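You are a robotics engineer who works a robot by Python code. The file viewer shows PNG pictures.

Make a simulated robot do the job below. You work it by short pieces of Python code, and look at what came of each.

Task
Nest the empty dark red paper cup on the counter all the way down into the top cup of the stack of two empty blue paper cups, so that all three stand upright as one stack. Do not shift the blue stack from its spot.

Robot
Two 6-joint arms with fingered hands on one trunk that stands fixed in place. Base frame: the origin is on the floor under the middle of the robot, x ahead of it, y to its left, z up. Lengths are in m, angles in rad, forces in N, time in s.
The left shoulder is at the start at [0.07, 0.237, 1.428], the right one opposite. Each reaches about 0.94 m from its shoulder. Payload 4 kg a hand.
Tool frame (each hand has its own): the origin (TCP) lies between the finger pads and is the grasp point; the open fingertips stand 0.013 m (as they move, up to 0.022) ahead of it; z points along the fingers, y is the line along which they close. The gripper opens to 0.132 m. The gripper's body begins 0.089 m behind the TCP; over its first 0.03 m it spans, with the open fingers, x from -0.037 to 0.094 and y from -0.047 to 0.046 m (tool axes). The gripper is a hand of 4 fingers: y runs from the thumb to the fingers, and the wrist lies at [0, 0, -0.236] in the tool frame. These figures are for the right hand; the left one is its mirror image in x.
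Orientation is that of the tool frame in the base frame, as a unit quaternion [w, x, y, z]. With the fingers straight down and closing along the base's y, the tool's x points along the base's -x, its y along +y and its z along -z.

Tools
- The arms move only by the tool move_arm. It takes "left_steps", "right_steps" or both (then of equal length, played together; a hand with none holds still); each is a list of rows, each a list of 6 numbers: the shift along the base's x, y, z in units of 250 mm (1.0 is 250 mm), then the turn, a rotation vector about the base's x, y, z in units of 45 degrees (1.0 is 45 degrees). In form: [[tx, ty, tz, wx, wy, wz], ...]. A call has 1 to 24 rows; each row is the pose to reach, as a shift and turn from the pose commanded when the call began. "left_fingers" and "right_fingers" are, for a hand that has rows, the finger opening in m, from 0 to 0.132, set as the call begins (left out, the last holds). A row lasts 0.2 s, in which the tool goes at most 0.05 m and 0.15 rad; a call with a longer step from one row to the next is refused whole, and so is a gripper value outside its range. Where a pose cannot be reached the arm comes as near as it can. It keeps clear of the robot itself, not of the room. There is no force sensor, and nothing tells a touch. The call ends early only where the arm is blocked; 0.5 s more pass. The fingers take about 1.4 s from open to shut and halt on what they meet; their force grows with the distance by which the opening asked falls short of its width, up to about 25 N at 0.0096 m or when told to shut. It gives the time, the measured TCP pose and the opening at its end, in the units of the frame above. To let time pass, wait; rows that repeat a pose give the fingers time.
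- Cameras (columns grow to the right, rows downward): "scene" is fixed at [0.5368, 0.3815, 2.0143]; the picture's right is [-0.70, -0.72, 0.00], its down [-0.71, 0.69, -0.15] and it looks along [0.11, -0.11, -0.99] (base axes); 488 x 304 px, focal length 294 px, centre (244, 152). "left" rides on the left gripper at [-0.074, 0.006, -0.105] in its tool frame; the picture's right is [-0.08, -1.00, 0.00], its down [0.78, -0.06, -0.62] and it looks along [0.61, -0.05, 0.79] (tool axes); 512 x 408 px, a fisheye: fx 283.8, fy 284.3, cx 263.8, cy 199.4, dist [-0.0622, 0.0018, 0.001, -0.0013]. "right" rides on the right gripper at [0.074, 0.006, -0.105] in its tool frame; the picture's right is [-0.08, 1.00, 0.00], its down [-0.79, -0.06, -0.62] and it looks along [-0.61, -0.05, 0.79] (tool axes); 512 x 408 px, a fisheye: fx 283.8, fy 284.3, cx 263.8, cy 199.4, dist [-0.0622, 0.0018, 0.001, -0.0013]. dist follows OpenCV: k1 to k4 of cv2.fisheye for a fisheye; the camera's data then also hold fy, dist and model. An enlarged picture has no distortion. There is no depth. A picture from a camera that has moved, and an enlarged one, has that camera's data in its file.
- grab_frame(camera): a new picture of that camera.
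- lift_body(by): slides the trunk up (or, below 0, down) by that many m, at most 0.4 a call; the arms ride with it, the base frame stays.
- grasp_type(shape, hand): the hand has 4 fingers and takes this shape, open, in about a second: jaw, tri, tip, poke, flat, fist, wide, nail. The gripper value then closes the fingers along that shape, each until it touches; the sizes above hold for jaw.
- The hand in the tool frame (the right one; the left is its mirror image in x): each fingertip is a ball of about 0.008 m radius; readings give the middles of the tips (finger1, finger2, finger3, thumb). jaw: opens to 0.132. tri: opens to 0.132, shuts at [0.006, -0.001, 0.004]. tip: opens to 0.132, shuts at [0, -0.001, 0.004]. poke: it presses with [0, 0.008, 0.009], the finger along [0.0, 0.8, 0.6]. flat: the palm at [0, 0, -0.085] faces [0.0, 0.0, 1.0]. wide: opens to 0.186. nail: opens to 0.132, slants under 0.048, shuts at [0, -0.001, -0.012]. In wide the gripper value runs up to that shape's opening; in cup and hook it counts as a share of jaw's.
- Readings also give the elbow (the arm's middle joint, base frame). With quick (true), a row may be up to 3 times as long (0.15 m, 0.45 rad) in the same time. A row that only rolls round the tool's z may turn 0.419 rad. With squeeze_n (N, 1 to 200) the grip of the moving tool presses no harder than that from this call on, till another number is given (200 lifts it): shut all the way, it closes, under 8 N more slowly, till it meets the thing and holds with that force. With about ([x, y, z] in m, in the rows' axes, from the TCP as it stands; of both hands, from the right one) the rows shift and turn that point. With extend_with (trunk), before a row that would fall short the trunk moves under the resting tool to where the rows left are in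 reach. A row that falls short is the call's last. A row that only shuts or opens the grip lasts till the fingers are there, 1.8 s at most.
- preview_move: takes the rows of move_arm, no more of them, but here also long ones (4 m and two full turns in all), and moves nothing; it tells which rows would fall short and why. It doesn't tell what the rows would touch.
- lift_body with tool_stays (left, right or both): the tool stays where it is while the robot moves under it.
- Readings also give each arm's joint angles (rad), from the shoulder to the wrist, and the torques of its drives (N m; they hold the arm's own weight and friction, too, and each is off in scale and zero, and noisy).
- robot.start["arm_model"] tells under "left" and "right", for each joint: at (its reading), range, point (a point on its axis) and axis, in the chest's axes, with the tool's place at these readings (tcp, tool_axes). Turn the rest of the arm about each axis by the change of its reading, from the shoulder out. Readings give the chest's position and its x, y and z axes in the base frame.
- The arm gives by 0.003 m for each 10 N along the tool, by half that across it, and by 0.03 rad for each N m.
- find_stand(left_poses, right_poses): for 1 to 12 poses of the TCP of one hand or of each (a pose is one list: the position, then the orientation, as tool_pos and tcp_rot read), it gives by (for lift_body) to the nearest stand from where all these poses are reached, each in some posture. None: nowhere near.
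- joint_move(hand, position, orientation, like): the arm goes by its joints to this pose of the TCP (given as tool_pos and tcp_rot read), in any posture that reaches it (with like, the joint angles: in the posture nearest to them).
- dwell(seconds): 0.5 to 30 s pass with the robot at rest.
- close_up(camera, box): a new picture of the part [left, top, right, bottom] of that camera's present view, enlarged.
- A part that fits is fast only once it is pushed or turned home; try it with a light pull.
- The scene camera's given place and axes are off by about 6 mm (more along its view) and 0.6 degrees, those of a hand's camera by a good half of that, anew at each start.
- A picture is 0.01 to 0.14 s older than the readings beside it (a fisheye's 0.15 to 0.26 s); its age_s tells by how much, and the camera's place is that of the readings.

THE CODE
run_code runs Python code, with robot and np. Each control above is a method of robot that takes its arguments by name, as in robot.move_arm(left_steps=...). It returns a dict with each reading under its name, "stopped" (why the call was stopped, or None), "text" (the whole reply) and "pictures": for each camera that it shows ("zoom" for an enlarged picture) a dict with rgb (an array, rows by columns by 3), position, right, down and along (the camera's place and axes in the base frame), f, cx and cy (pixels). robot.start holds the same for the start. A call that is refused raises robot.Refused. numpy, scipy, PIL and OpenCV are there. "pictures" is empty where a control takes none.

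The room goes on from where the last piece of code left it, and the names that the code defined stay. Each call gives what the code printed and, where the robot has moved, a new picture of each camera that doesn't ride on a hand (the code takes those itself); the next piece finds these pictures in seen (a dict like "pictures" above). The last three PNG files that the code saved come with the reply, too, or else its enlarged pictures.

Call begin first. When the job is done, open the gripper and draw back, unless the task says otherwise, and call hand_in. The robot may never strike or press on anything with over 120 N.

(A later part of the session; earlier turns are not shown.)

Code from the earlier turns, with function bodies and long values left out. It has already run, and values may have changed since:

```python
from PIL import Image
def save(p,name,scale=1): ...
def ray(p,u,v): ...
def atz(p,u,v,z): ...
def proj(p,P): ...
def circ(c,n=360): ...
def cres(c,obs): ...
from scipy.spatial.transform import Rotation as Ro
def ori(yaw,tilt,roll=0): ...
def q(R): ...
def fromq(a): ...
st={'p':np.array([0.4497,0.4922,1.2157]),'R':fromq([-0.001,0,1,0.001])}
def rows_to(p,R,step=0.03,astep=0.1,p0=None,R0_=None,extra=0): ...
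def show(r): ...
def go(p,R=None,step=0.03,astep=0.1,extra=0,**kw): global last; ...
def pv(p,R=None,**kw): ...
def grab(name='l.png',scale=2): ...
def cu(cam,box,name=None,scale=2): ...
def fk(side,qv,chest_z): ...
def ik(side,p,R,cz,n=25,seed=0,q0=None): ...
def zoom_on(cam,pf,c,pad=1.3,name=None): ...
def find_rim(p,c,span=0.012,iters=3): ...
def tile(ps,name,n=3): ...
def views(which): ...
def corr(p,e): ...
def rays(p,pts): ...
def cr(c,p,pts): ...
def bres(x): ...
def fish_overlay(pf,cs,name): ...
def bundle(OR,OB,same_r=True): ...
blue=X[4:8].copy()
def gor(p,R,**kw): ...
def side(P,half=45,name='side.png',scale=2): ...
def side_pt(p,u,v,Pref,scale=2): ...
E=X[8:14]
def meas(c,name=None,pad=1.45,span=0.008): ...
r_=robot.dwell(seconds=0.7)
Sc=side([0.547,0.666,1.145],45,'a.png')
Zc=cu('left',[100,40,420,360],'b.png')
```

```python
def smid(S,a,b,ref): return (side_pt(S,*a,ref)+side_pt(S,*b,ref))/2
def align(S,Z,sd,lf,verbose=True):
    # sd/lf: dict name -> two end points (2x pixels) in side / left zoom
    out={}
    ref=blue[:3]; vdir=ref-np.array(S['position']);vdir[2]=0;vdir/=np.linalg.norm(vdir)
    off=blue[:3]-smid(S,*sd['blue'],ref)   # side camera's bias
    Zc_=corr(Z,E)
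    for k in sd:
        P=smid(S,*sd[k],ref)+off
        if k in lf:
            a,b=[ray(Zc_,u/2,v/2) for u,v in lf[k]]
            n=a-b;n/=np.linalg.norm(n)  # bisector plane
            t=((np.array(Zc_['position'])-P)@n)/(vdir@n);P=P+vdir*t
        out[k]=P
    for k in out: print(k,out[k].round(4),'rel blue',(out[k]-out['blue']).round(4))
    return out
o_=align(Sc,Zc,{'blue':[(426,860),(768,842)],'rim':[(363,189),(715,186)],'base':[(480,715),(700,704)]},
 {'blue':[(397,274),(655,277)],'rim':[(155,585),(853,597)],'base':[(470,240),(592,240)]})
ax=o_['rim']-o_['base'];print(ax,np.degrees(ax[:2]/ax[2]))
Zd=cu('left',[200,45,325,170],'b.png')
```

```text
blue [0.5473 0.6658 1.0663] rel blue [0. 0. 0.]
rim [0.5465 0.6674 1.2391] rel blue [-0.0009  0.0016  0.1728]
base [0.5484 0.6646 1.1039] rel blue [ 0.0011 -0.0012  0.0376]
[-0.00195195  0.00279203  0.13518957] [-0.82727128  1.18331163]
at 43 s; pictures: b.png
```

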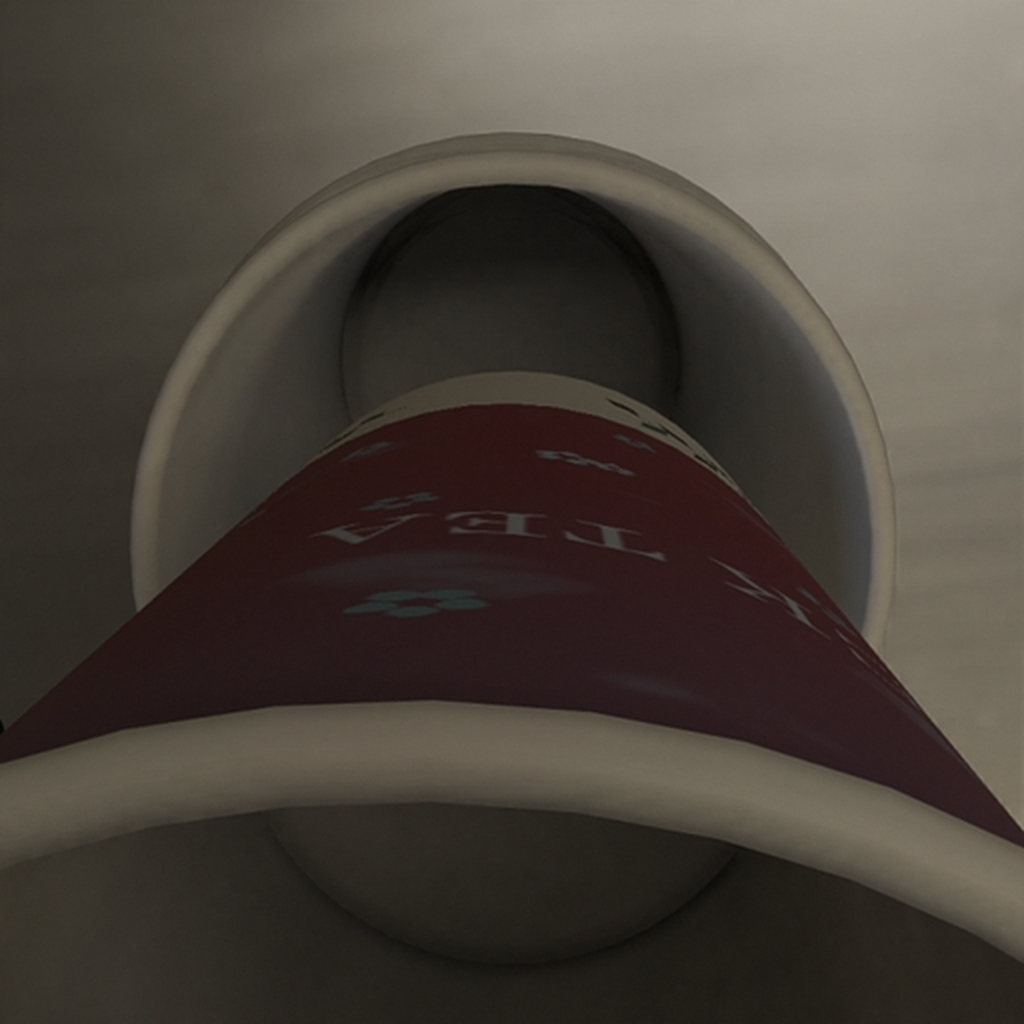

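```python
Rn=Ro.from_rotvec(np.radians([1.0,0.7,0]))*st['R']
r_=go([0.547,0.6657,1.128],Rn,step=0.008);r_=robot.dwell(seconds=0.5)
Sc=side([0.547,0.666,1.085],45,'a.png');Lc=grab()
Zc=cu('left',[100,40,420,360],'b.png')
```

```text
t 44.4 stopped None pos [0.5465, 0.6642, 1.1287] err [-0.0005 -0.0015  0.0007] rot err [-0.004  0.001 -0.001] w 0.065
  joints [0.644, 0.871, 0.0, 1.094, 0.663, -1.812, 1.761] tq [15.69, 15.64, -0.23, 7.61, 0.03, 0.18, -0.02] elbow [0.2334, 0.5106, 1.288] chest [0.0016, -0.0003, 1.4515]
at 45 s; pictures: scene, a.png, l.png, b.png
```

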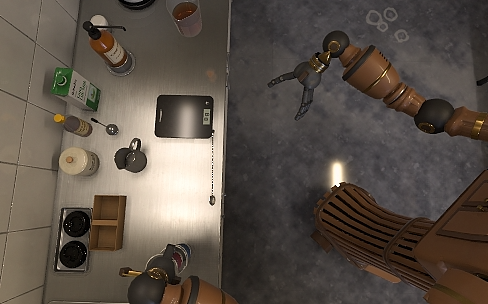

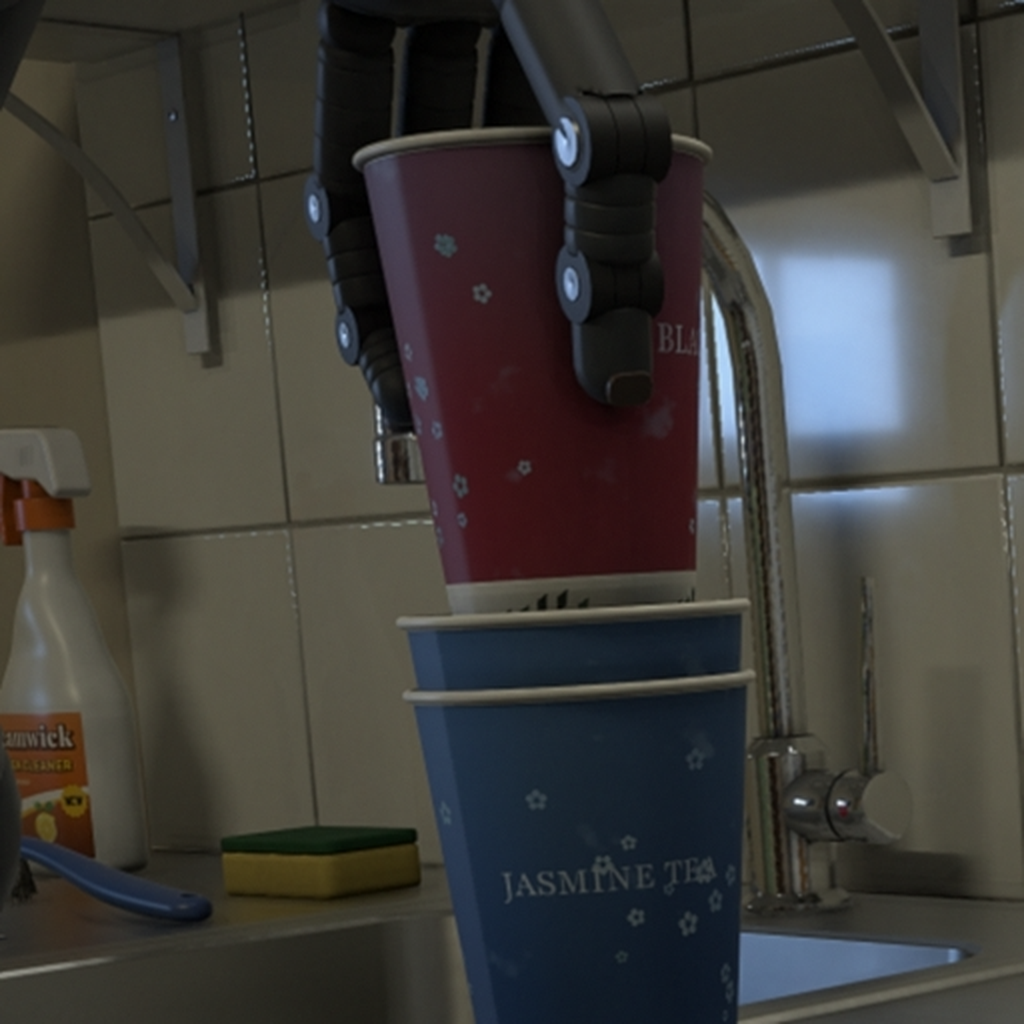

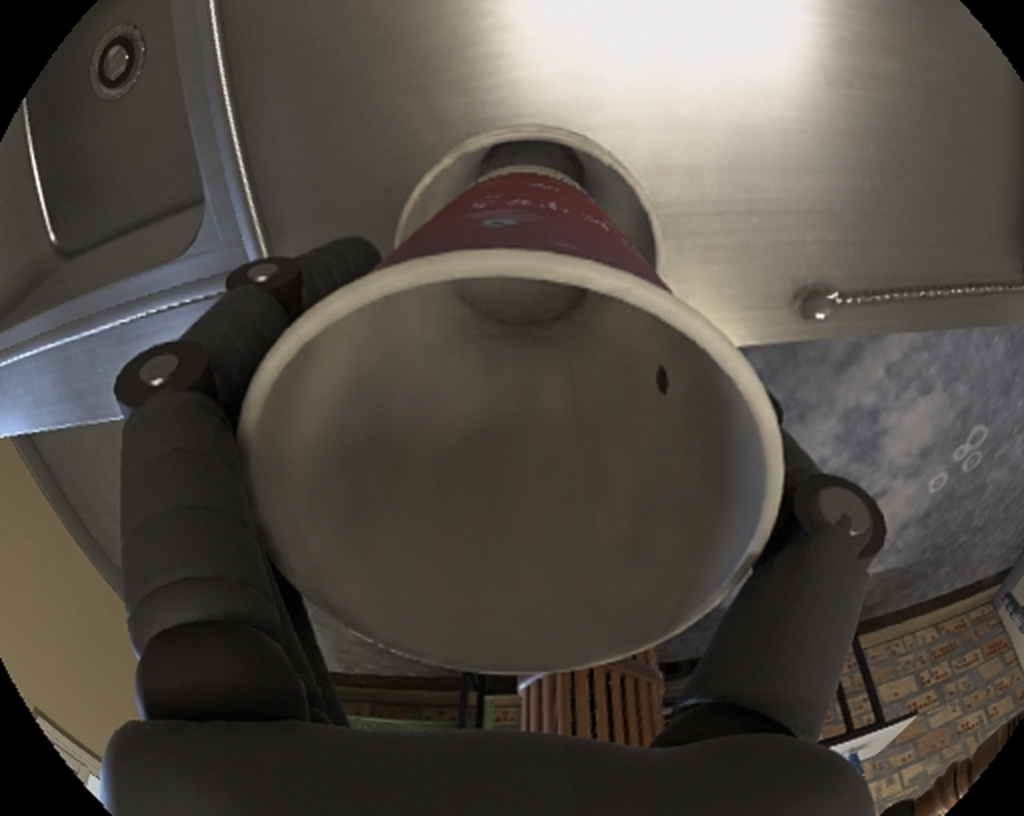

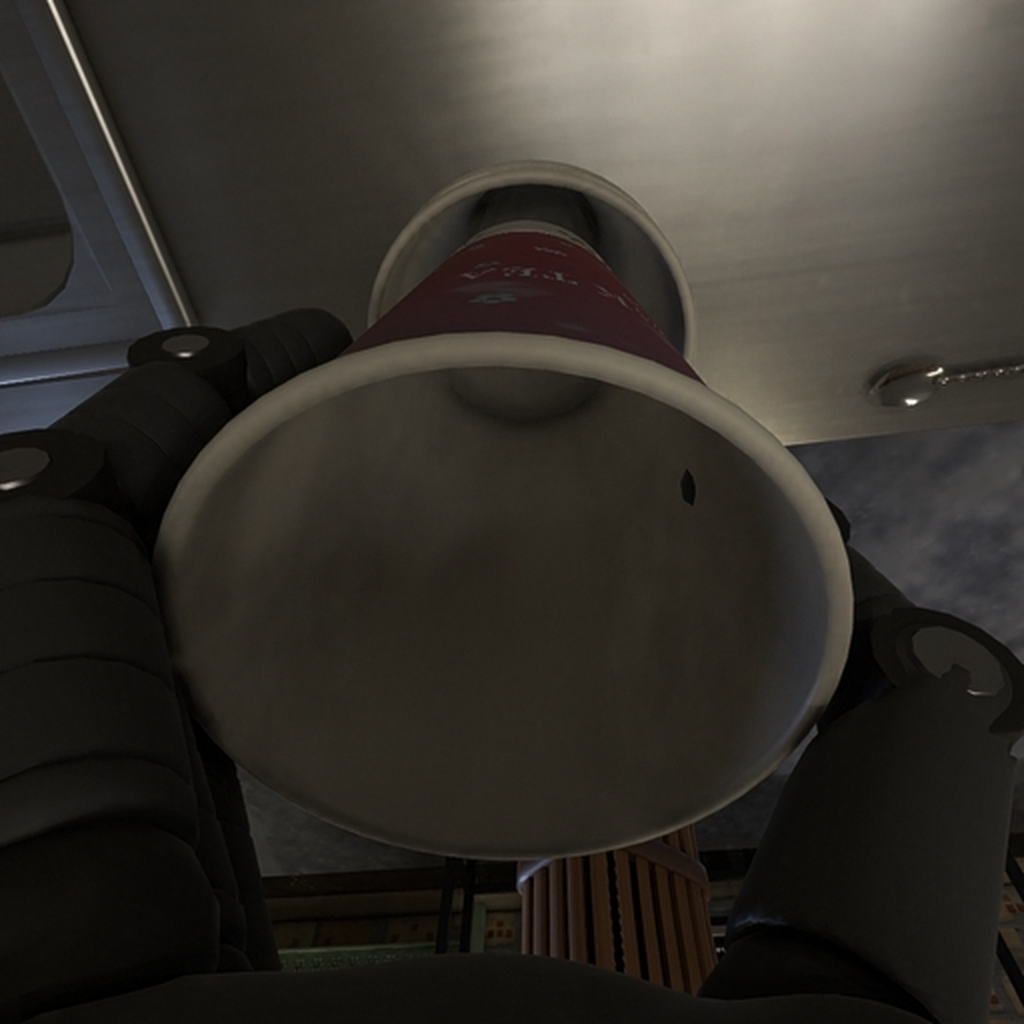

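```python
r_=go([0.5473,0.6657,1.087],step=0.006);r_=robot.dwell(seconds=0.5)
Sc=side([0.547,0.666,1.05],45,'a.png');Lc=grab()
```

```text
t 46.6 stopped None pos [0.5473, 0.6647, 1.0874] err [ 0.     -0.001   0.0004] rot err [-0.004  0.001  0.001] w 0.065
  joints [0.6, 0.845, 0.0, 1.049, 0.653, -1.728, 1.749] tq [15.75, 15.4, -0.54, 7.09, 0.1, 0.2, -0.01] elbow [0.2297, 0.5067, 1.2712] chest [0.0013, -0.0004, 1.4515]
at 47 s; pictures: scene, a.png, l.png
```

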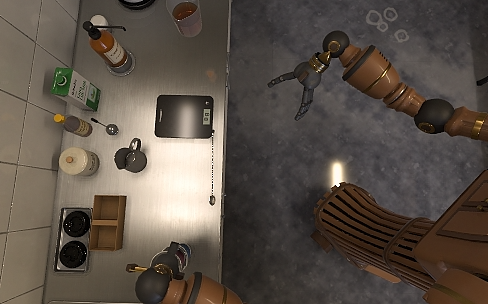

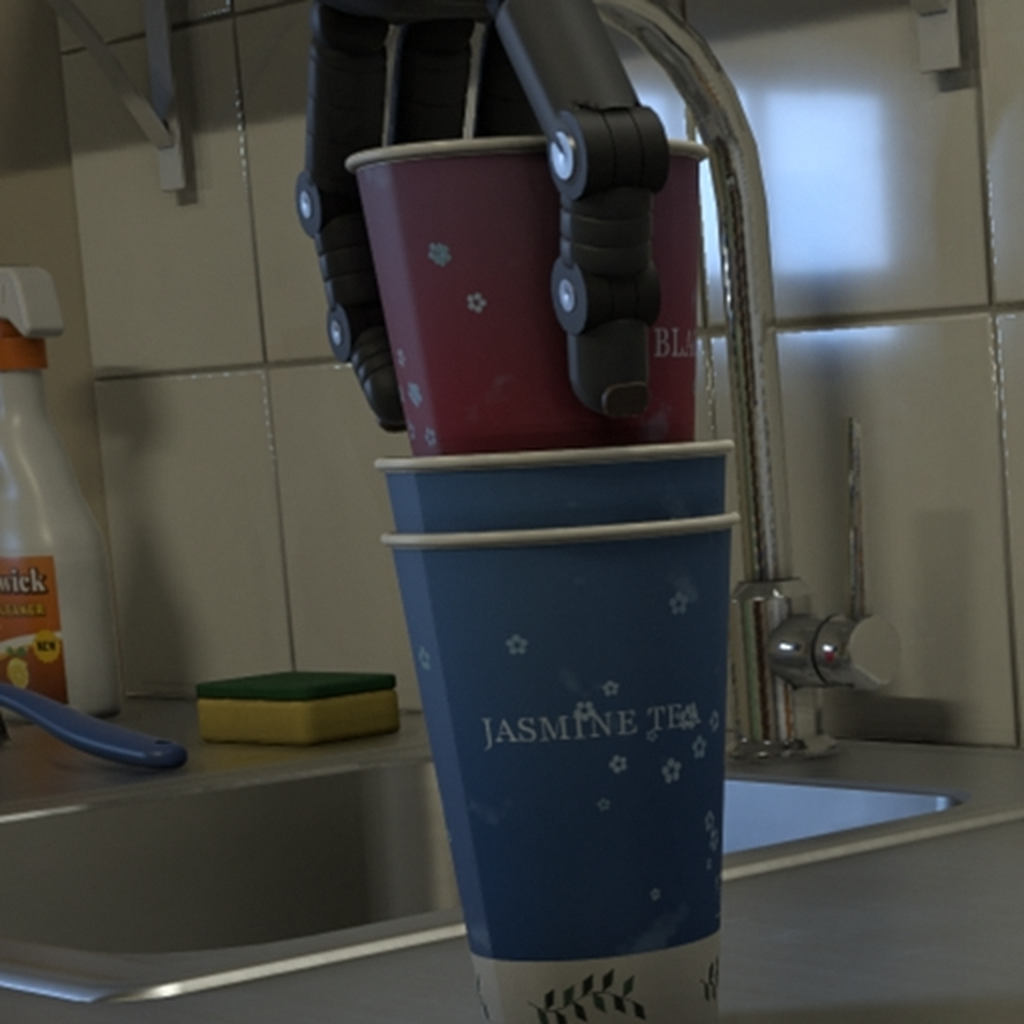

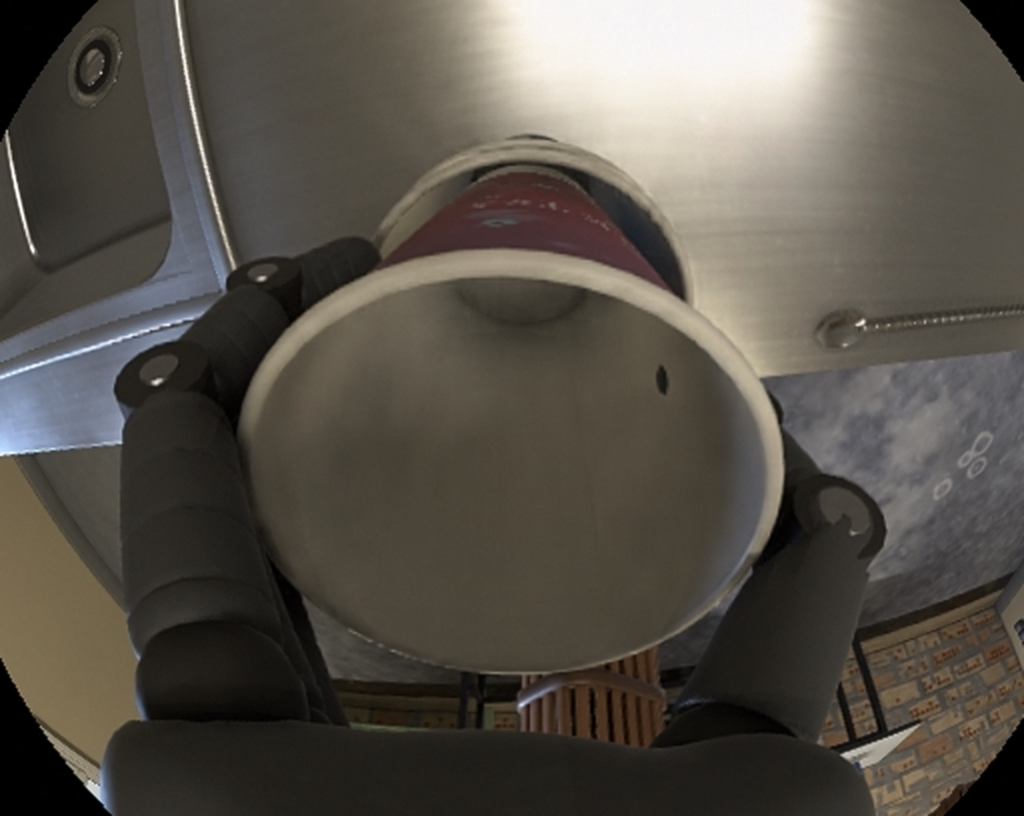

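```python
ims=[]
for w in (0.072,0.076):
    r_=go(st['p'],left_fingers=w,extra=2);print(r_['left_fingertips'])
    robot.dwell(seconds=0.5)
    Sc=side([0.547,0.666,1.05],45,'a.png');ims.append(Sc['rgb'][::-1,::-1])
Image.fromarray(np.hstack(ims)).save('a.png');Lc=grab()
```

```text
t 48.5 stopped None pos [0.5475, 0.6649, 1.0879] err [ 0.0002 -0.0008  0.0009] rot err [-0.004  0.001  0.001] w 0.0704
  joints [0.6, 0.845, 0.0, 1.051, 0.653, -1.728, 1.751] tq [15.97, 14.7, -0.04, 6.93, -0.09, 0.15, -0.01] elbow [0.2297, 0.5067, 1.2712] chest [0.0014, -0.0004, 1.4516]
[[-0.0233, 0.0414, 0.0058], [-0.0003, 0.0447, 0.0045], [0.0234, 0.0375, 0.0048], [0.0003, -0.0476, 0.0036]]
t 50.0 stopped None pos [0.5475, 0.6649, 1.0878] err [ 0.0002 -0.0008  0.0008] rot err [-0.004  0.001  0.001] w 0.0739
  joints [0.6, 0.845, 0.0, 1.051, 0.653, -1.728, 1.751] tq [15.89, 15.69, -0.26, 6.73, -0.02, 0.17, 0.03] elbow [0.2297, 0.5067, 1.2712] chest [0.0013, -0.0004, 1.4516]
[[-0.0233, 0.0427, 0.0061], [0.0, 0.0458, 0.0055], [0.0232, 0.0401, 0.0053], [0.0003, -0.0497, 0.0027]]
at 51 s; pictures: scene, a.png, l.png
```

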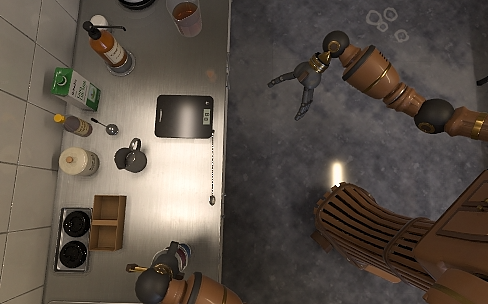

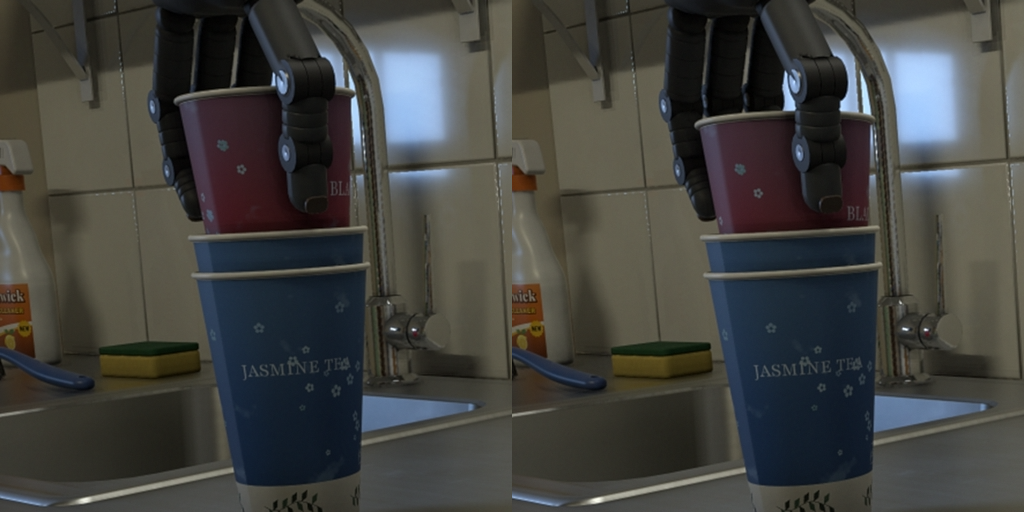

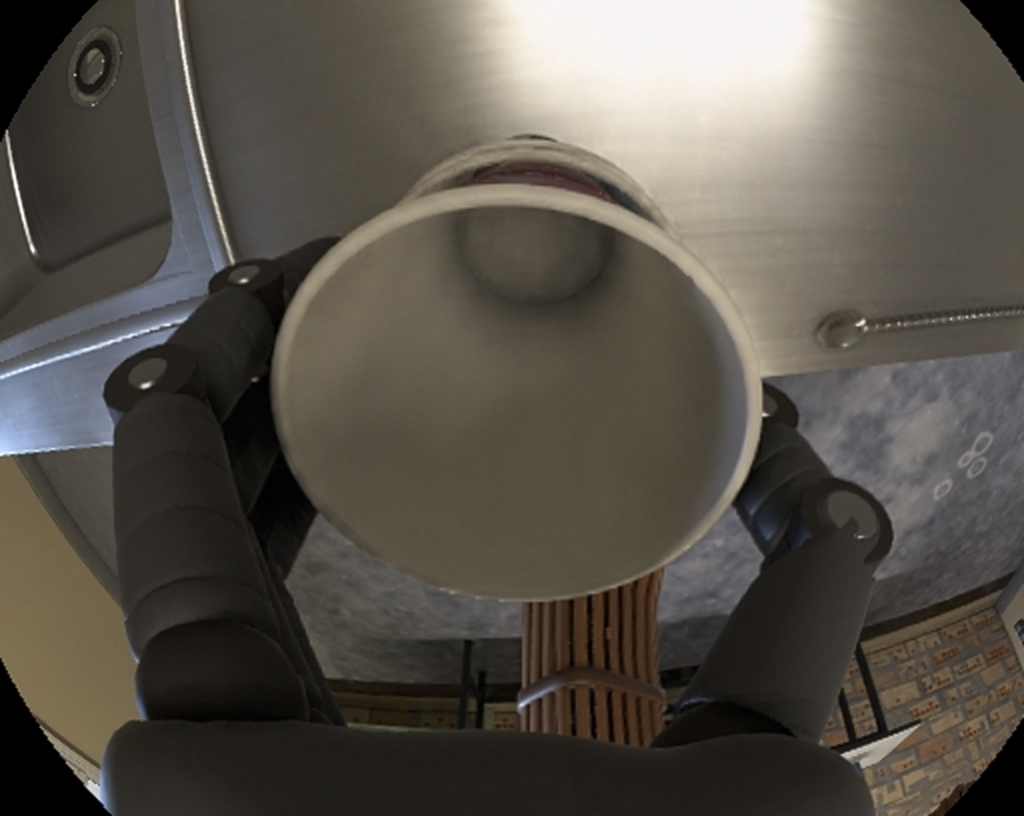

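```python
ims=[]
for w in (0.080,0.084,0.088,0.092):
    r_=go(st['p'],left_fingers=w,extra=2);print(r_['left_fingertips'])
    robot.dwell(seconds=0.5)
    Sc=side([0.547,0.666,1.05],45,'a.png');ims.append(Sc['rgb'][::-1,::-1])
Image.fromarray(np.vstack([np.hstack(ims[:2]),np.hstack(ims[2:])])).save('a.png');Lc=grab()
```

```text
t 51.5 stopped None pos [0.5474, 0.6649, 1.0879] err [ 0.0001 -0.0008  0.0009] rot err [-0.004  0.001  0.001] w 0.0799
  joints [0.6, 0.845, 0.0, 1.051, 0.653, -1.728, 1.751] tq [15.97, 15.41, -0.18, 6.79, -0.03, 0.24, -0.03] elbow [0.2297, 0.5067, 1.2712] chest [0.0013, -0.0004, 1.4516]
[[-0.0232, 0.0481, 0.0063], [-0.0005, 0.0481, 0.0047], [0.0234, 0.0468, 0.0051], [0.0003, -0.052, 0.0033]]
t 53.0 stopped None pos [0.5475, 0.6648, 1.0879] err [ 0.0002 -0.0009  0.0009] rot err [-0.004  0.001  0.001] w 0.0831
  joints [0.6, 0.845, 0.0, 1.051, 0.653, -1.728, 1.751] tq [15.58, 15.23, -0.1, 6.98, -0.04, 0.11, -0.01] elbow [0.2297, 0.5067, 1.2712] chest [0.0013, -0.0004, 1.4516]
[[-0.0223, 0.0491, 0.0056], [0.0, 0.0491, 0.0049], [0.0231, 0.0498, 0.0053], [-0.0006, -0.0534, 0.0037]]
t 54.5 stopped None pos [0.5475, 0.6648, 1.0879] err [ 0.0002 -0.0009  0.0009] rot err [-0.004  0.001  0.001] w 0.0884
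  joints [0.6, 0.845, 0.0, 1.051, 0.653, -1.728, 1.751] tq [16.14, 15.2, -0.49, 7.15, -0.09, 0.1, 0.04] elbow [0.2297, 0.5067, 1.2712] chest [0.0013, -0.0004, 1.4516]
[[-0.0231, 0.0521, 0.0057], [-0.0002, 0.0514, 0.0057], [0.0238, 0.0505, 0.0045], [-0.0001, -0.054, 0.0039]]
t 55.8 stopped None pos [0.5474, 0.6648, 1.0879] err [ 0.0001 -0.0009  0.0009] rot err [-0.004  0.001  0.001] w 0.0916
  joints [0.6, 0.845, 0.0, 1.051, 0.653, -1.728, 1.751] tq [15.5, 14.77, 0.0, 7.56, -0.08, 0.09, 0.02] elbow [0.2297, 0.5067, 1.2712] chest [0.0013, -0.0004, 1.4516]
[[-0.0228, 0.0543, 0.0064], [0.0002, 0.054, 0.0057], [0.023, 0.0541, 0.0051], [0.0002, -0.0565, 0.0038]]
at 56 s; pictures: scene, a.png, l.png
```

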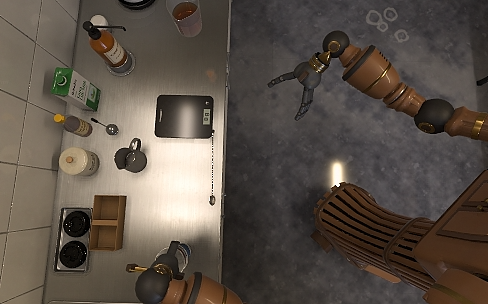

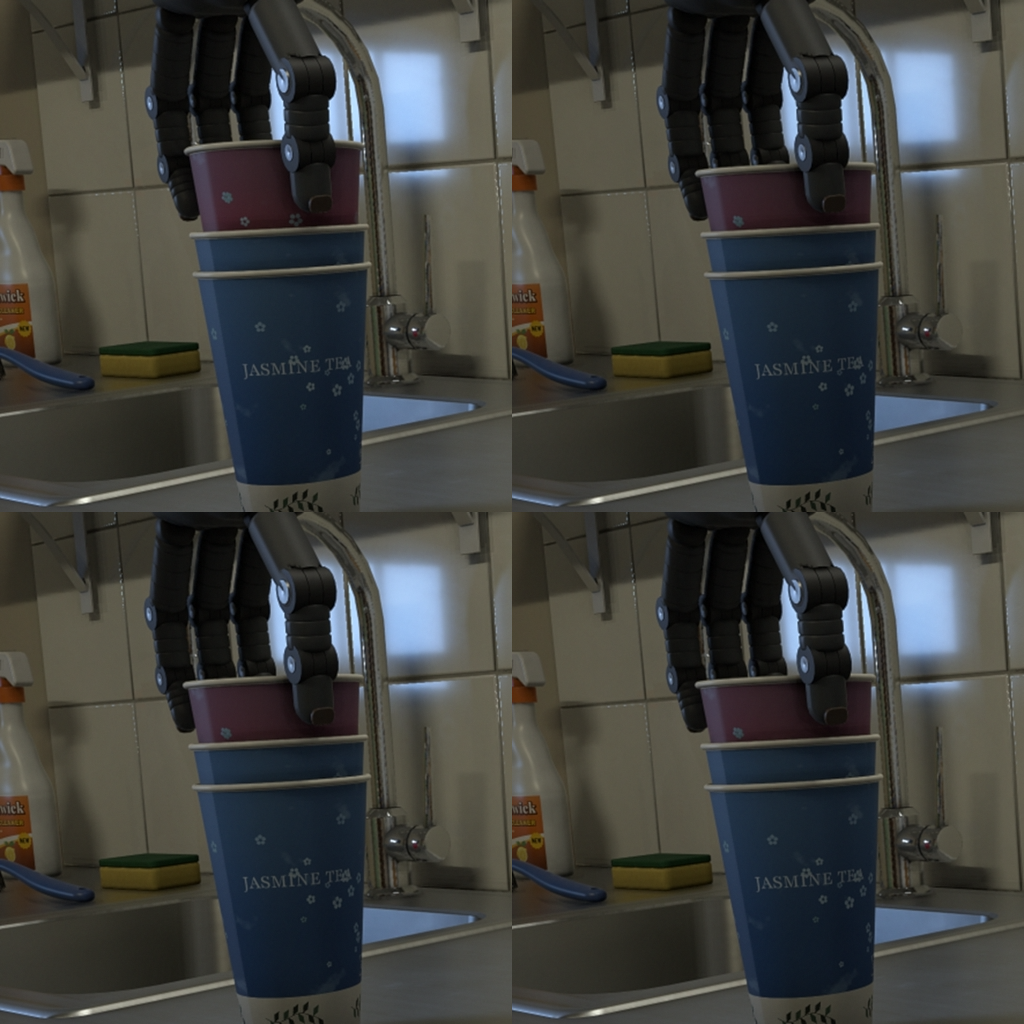

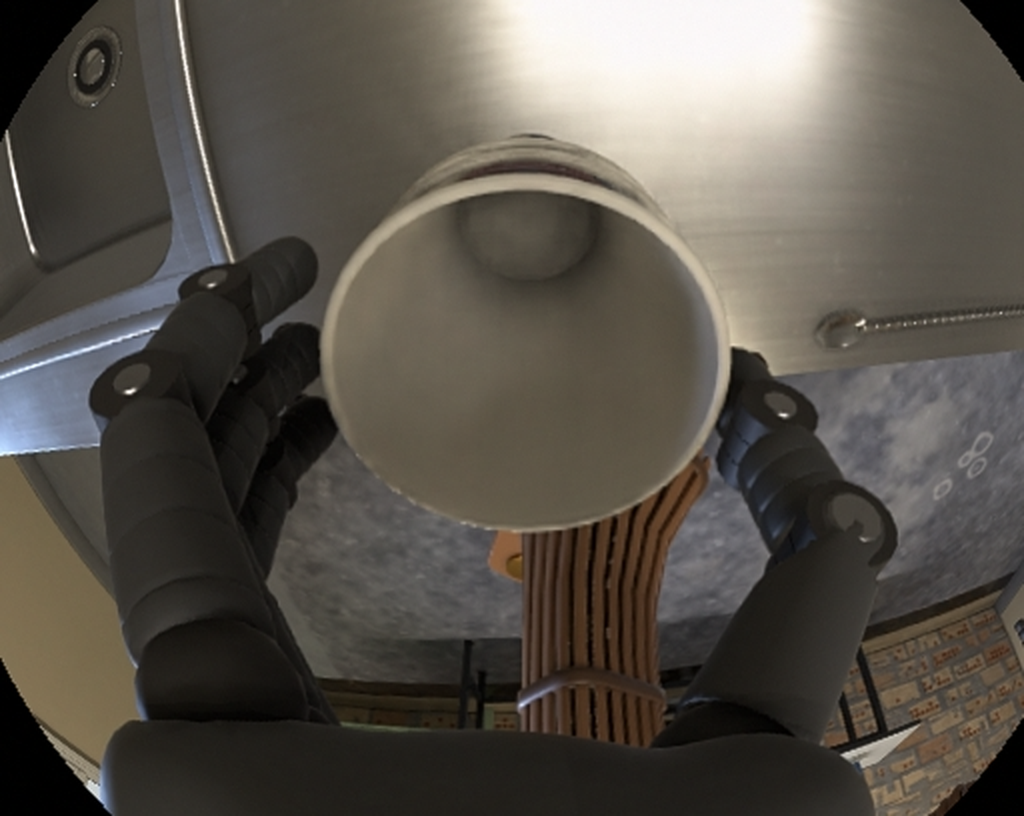

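```python
r_=go(st['p'],left_fingers=0.115,extra=2)
r_=go([0.5473,0.6657,1.135],step=0.012)
r_=go([0.5473,0.6657,1.135],ori(33,0),left_fingers=0.0655,extra=3);r_=robot.dwell(seconds=0.5);show(r_);print(r_['left_fingertips'])
m,p_,pts_=meas(np.array([0.547,0.666,1.097,0.043]),'t.png')
Sc=side([0.547,0.666,1.09],30,'a.png')
```

```text
t 57.7 stopped None pos [0.5474, 0.6649, 1.0879] err [ 0.0001 -0.0008  0.0009] rot err [-0.004  0.001  0.001] w 0.1152
  joints [0.6, 0.845, 0.0, 1.051, 0.653, -1.728, 1.751] tq [16.19, 15.06, -0.28, 6.97, -0.02, 0.17, -0.05] elbow [0.2297, 0.5067, 1.2712] chest [0.0013, -0.0004, 1.4516]
t 59.3 stopped None pos [0.5467, 0.6654, 1.1359] err [-0.0006 -0.0003  0.0009] rot err [-0.004  0.001  0.001] w 0.1152
  joints [0.653, 0.878, 0.0, 1.1, 0.665, -1.826, 1.761] tq [15.89, 14.24, -0.18, 6.7, -0.08, 0.22, -0.07] elbow [0.2336, 0.5098, 1.2888] chest [0.0014, -0.0003, 1.4516]
t 60.5 stopped None pos [0.5469, 0.6651, 1.1357] err [-0.0004 -0.0006  0.0007] rot err [ 0.002  0.001 -0.   ] w 0.0731
  joints [0.737, 0.845, 0.0, 0.993, 0.616, -1.869, 1.703] tq [16.5, 13.57, 0.26, 7.35, -0.12, 0.1, 0.06] elbow [0.2526, 0.506, 1.2958] chest [0.0019, -0.0005, 1.4515]
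t 61.1 stopped None pos [0.5466, 0.6651, 1.1357] err [-0.0007 -0.0006  0.0007] rot err [ 0.002  0.001 -0.   ] w 0.0667
  joints [0.737, 0.845, 0.0, 0.993, 0.616, -1.869, 1.703] tq [16.7, 13.89, -0.28, 7.35, -0.08, 0.03, -0.01] elbow [0.2526, 0.506, 1.2958] chest [0.0016, -0.0004, 1.4516]
[[-0.0227, 0.0404, 0.0055], [0.0002, 0.0409, 0.0059], [0.0228, 0.0392, 0.0051], [0.0001, -0.0441, 0.0043]]
rim [0.5485 0.6658 1.0988] 68 rms 0.00027
at 61 s; pictures: scene, l.png, t.png, a.png
```

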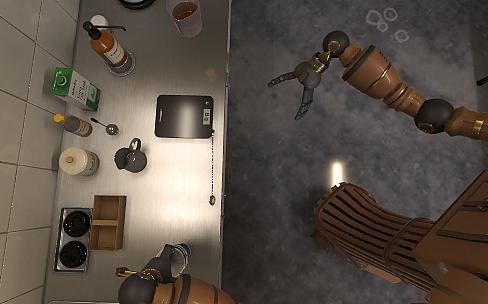

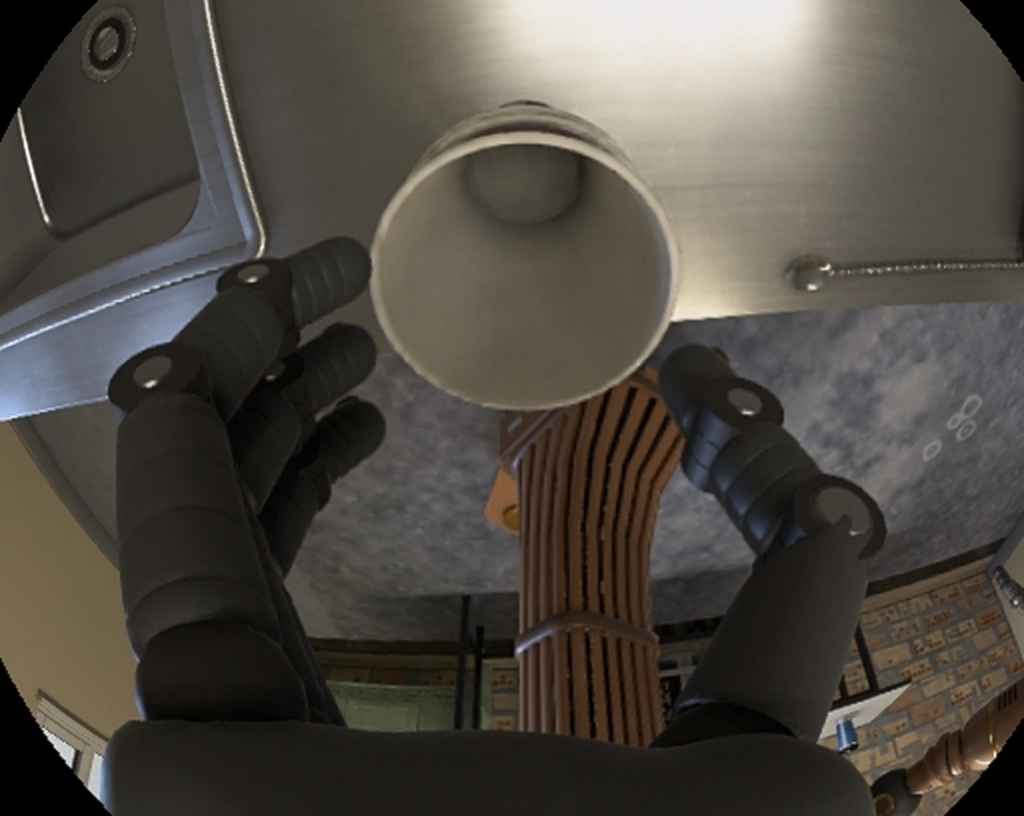

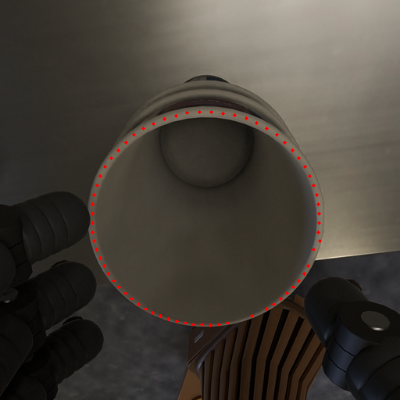

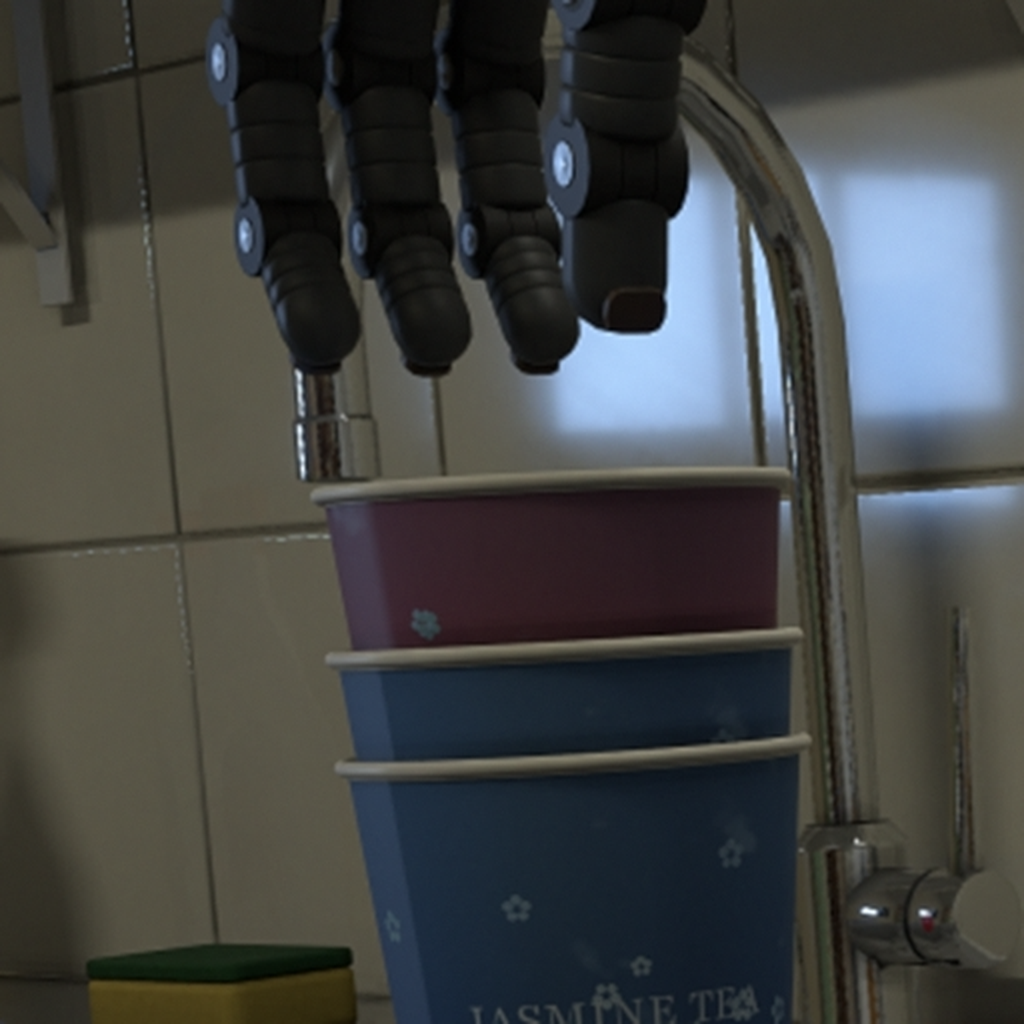

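```python
Rm=fromq(r_['left_tcp_rot']);tips=Rm.apply(np.array(r_['left_fingertips']))+np.array(r_['left_tool_pos']);print(tips.round(4))
for (u,v),T in zip([(540,326),(430,328),(320,328),(615,283)],tips):
    print((side_pt(Sc,u,v,T)-T).round(4))
for a,b in [((310,497),(795,478)),((325,660),(803,634)),((335,768),(811,740))]: print(smid(Sc,a,b,blue[:3]).round(4))
print('tool frame of rim',Rm.inv().apply(m-np.array(r_['left_tool_pos'])).round(4))
```

```text
[[0.5436 0.7114 1.1303]
 [0.5242 0.6993 1.1299]
 [0.5061 0.6856 1.1307]
 [0.5705 0.6281 1.1313]]
[0.0009 0.0001 0.0002]
[0.0008 0.0001 0.0003]
[ 0.0004  0.0001 -0.0005]
[ 0.0008  0.0001 -0.0001]
[0.5518 0.6669 1.0966]
[0.5515 0.6668 1.0661]
[0.5514 0.6668 1.0455]
tool frame of rim [-0.002  -0.0005  0.0369]
at 61 s; pictures: none, as the robot has not moved
```

```python
r_=go([0.551,0.6677,1.115],step=0.006);r_=robot.dwell(seconds=0.5);show(r_)
Sc=side([0.547,0.666,1.09],30,'a.png');Lc=grab();Zc=cu('left',[130,40,410,280],'b.png')
```

```text
t 62.3 stopped None pos [0.5511, 0.6665, 1.1151] err [ 0.0001 -0.0012  0.0001] rot err [ 0.002  0.001 -0.   ] w 0.0656
  joints [0.738, 0.824, 0.0, 0.941, 0.593, -1.822, 1.682] tq [16.84, 14.18, -0.48, 7.47, 0.08, 0.18, 0.07] elbow [0.2562, 0.501, 1.2929] chest [0.0016, -0.0004, 1.4515]
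t 62.8 stopped None pos [0.551, 0.6665, 1.1153] err [ 0.     -0.0012  0.0003] rot err [ 0.002  0.001 -0.   ] w 0.0656
  joints [0.738, 0.824, 0.0, 0.941, 0.593, -1.822, 1.684] tq [16.32, 14.15, 0.23, 7.22, 0.04, 0.11, -0.01] elbow [0.2562, 0.501, 1.2929] chest [0.0014, -0.0004, 1.4516]
at 63 s; pictures: scene, a.png, l.png, b.png
```

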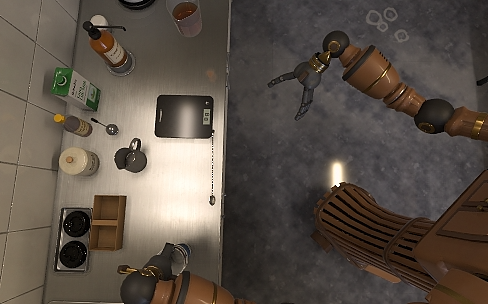

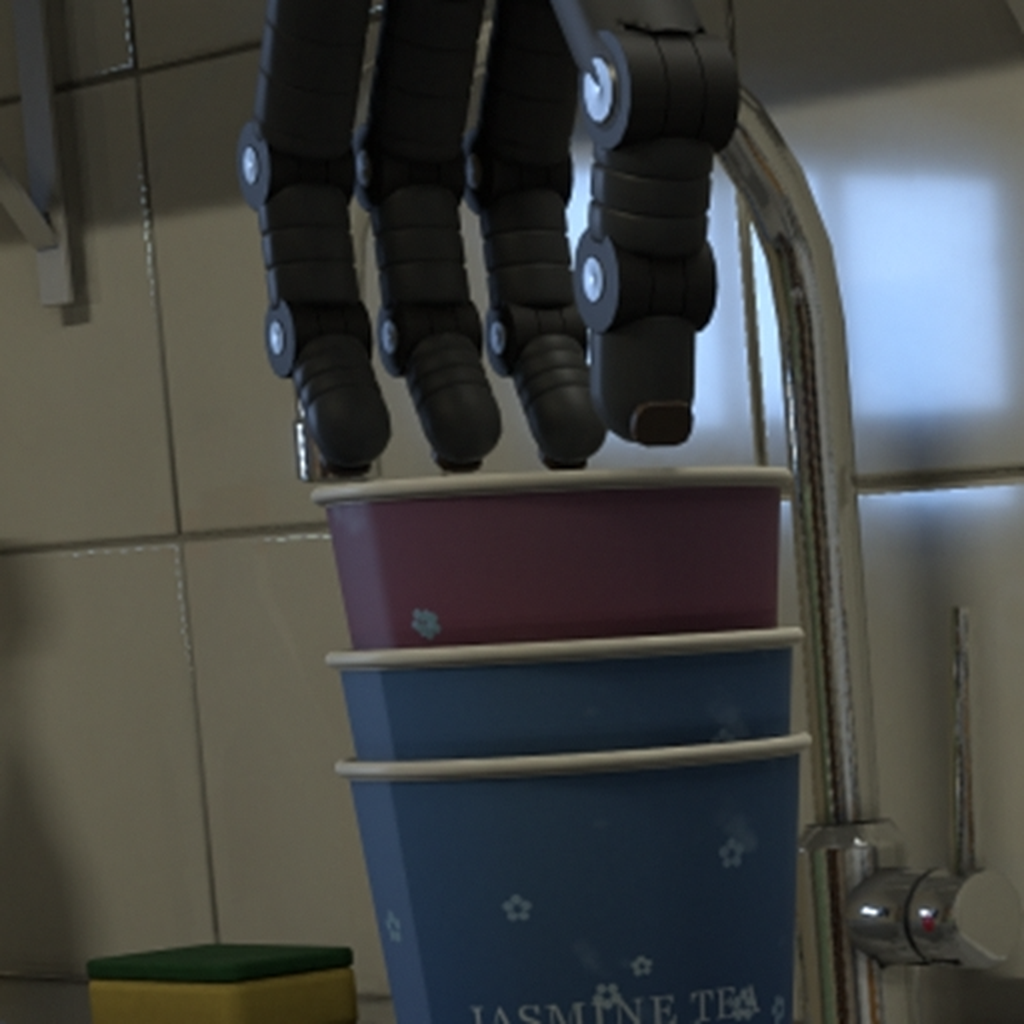

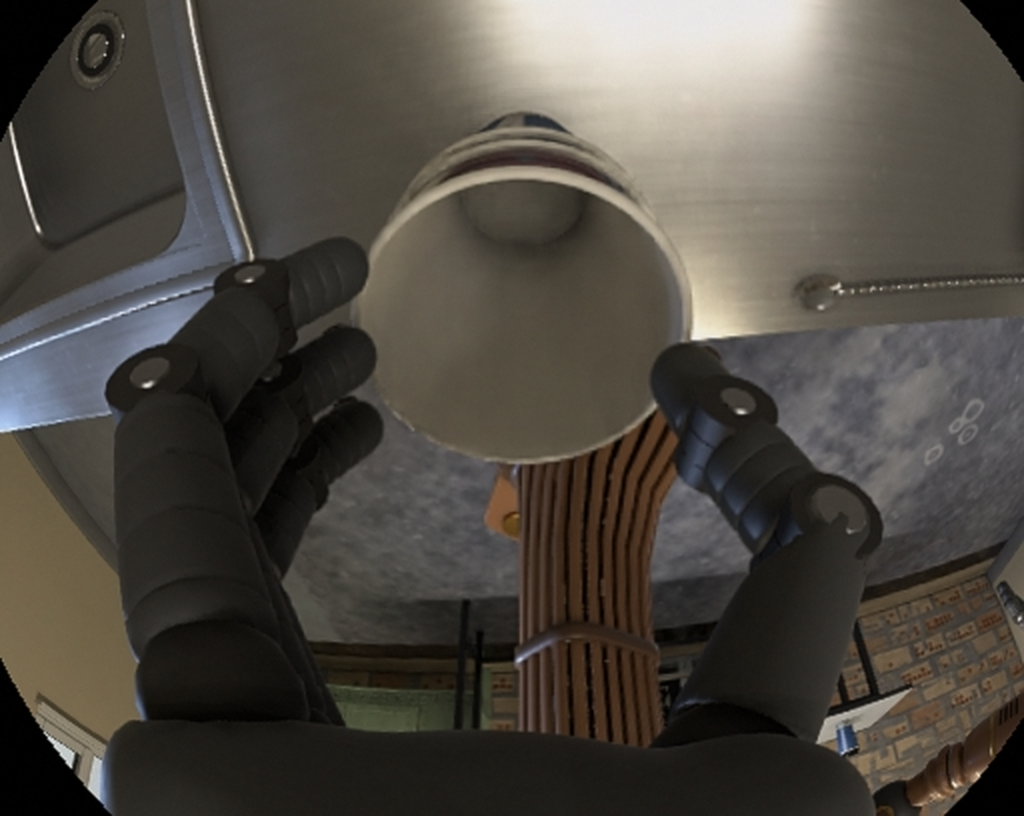

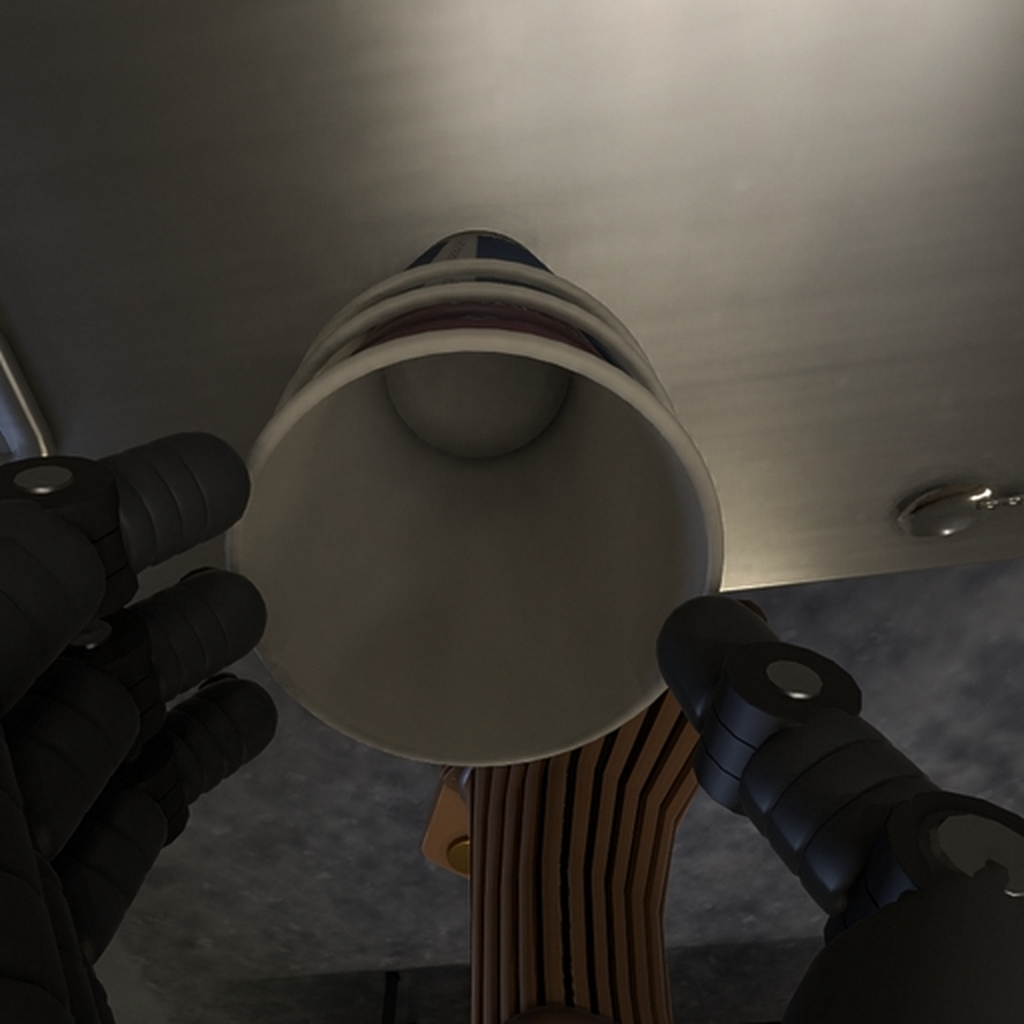

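```python
m,p_,pts_=meas(np.array([0.549,0.666,1.0985,0.043]),span=0.005)
Rm=fromq(r_['left_tcp_rot']);tips=Rm.apply(np.array(r_['left_fingertips']))+np.array(r_['left_tool_pos'])
print(r_['left_fingertips'])
Zq=corr(Zc,E)
for (u,v),T in zip([(200,483),(222,615),(235,716),(710,650)],tips):
    P=atz(Zq,u/2,v/2,m[2]+0.0133)
    print('pic',Rm.inv().apply(P-m).round(4),np.hypot(*(P-m)[:2]).round(4),' reading',Rm.inv().apply(T-m).round(4),np.hypot(*(T-m)[:2]).round(4))
```

```text
rim [0.5488 0.6666 1.1015] 51 rms 0.00027
[[-0.0227, 0.041, 0.0054], [-0.0011, 0.0402, 0.0048], [0.0229, 0.041, 0.0051], [0.0002, -0.0435, 0.004]]
pic [-0.0237  0.0415 -0.0132] 0.0478  reading [-0.0245  0.0398 -0.0084] 0.0467
pic [-0.0006  0.0413 -0.0132] 0.0413  reading [-0.0029  0.039  -0.009 ] 0.0391
pic [ 0.0215  0.0417 -0.0132] 0.0469  reading [ 0.0211  0.0398 -0.0087] 0.045
pic [-0.     -0.0401 -0.0134] 0.0401  reading [-0.0016 -0.0447 -0.0098] 0.0448
at 63 s; pictures: l.png
```

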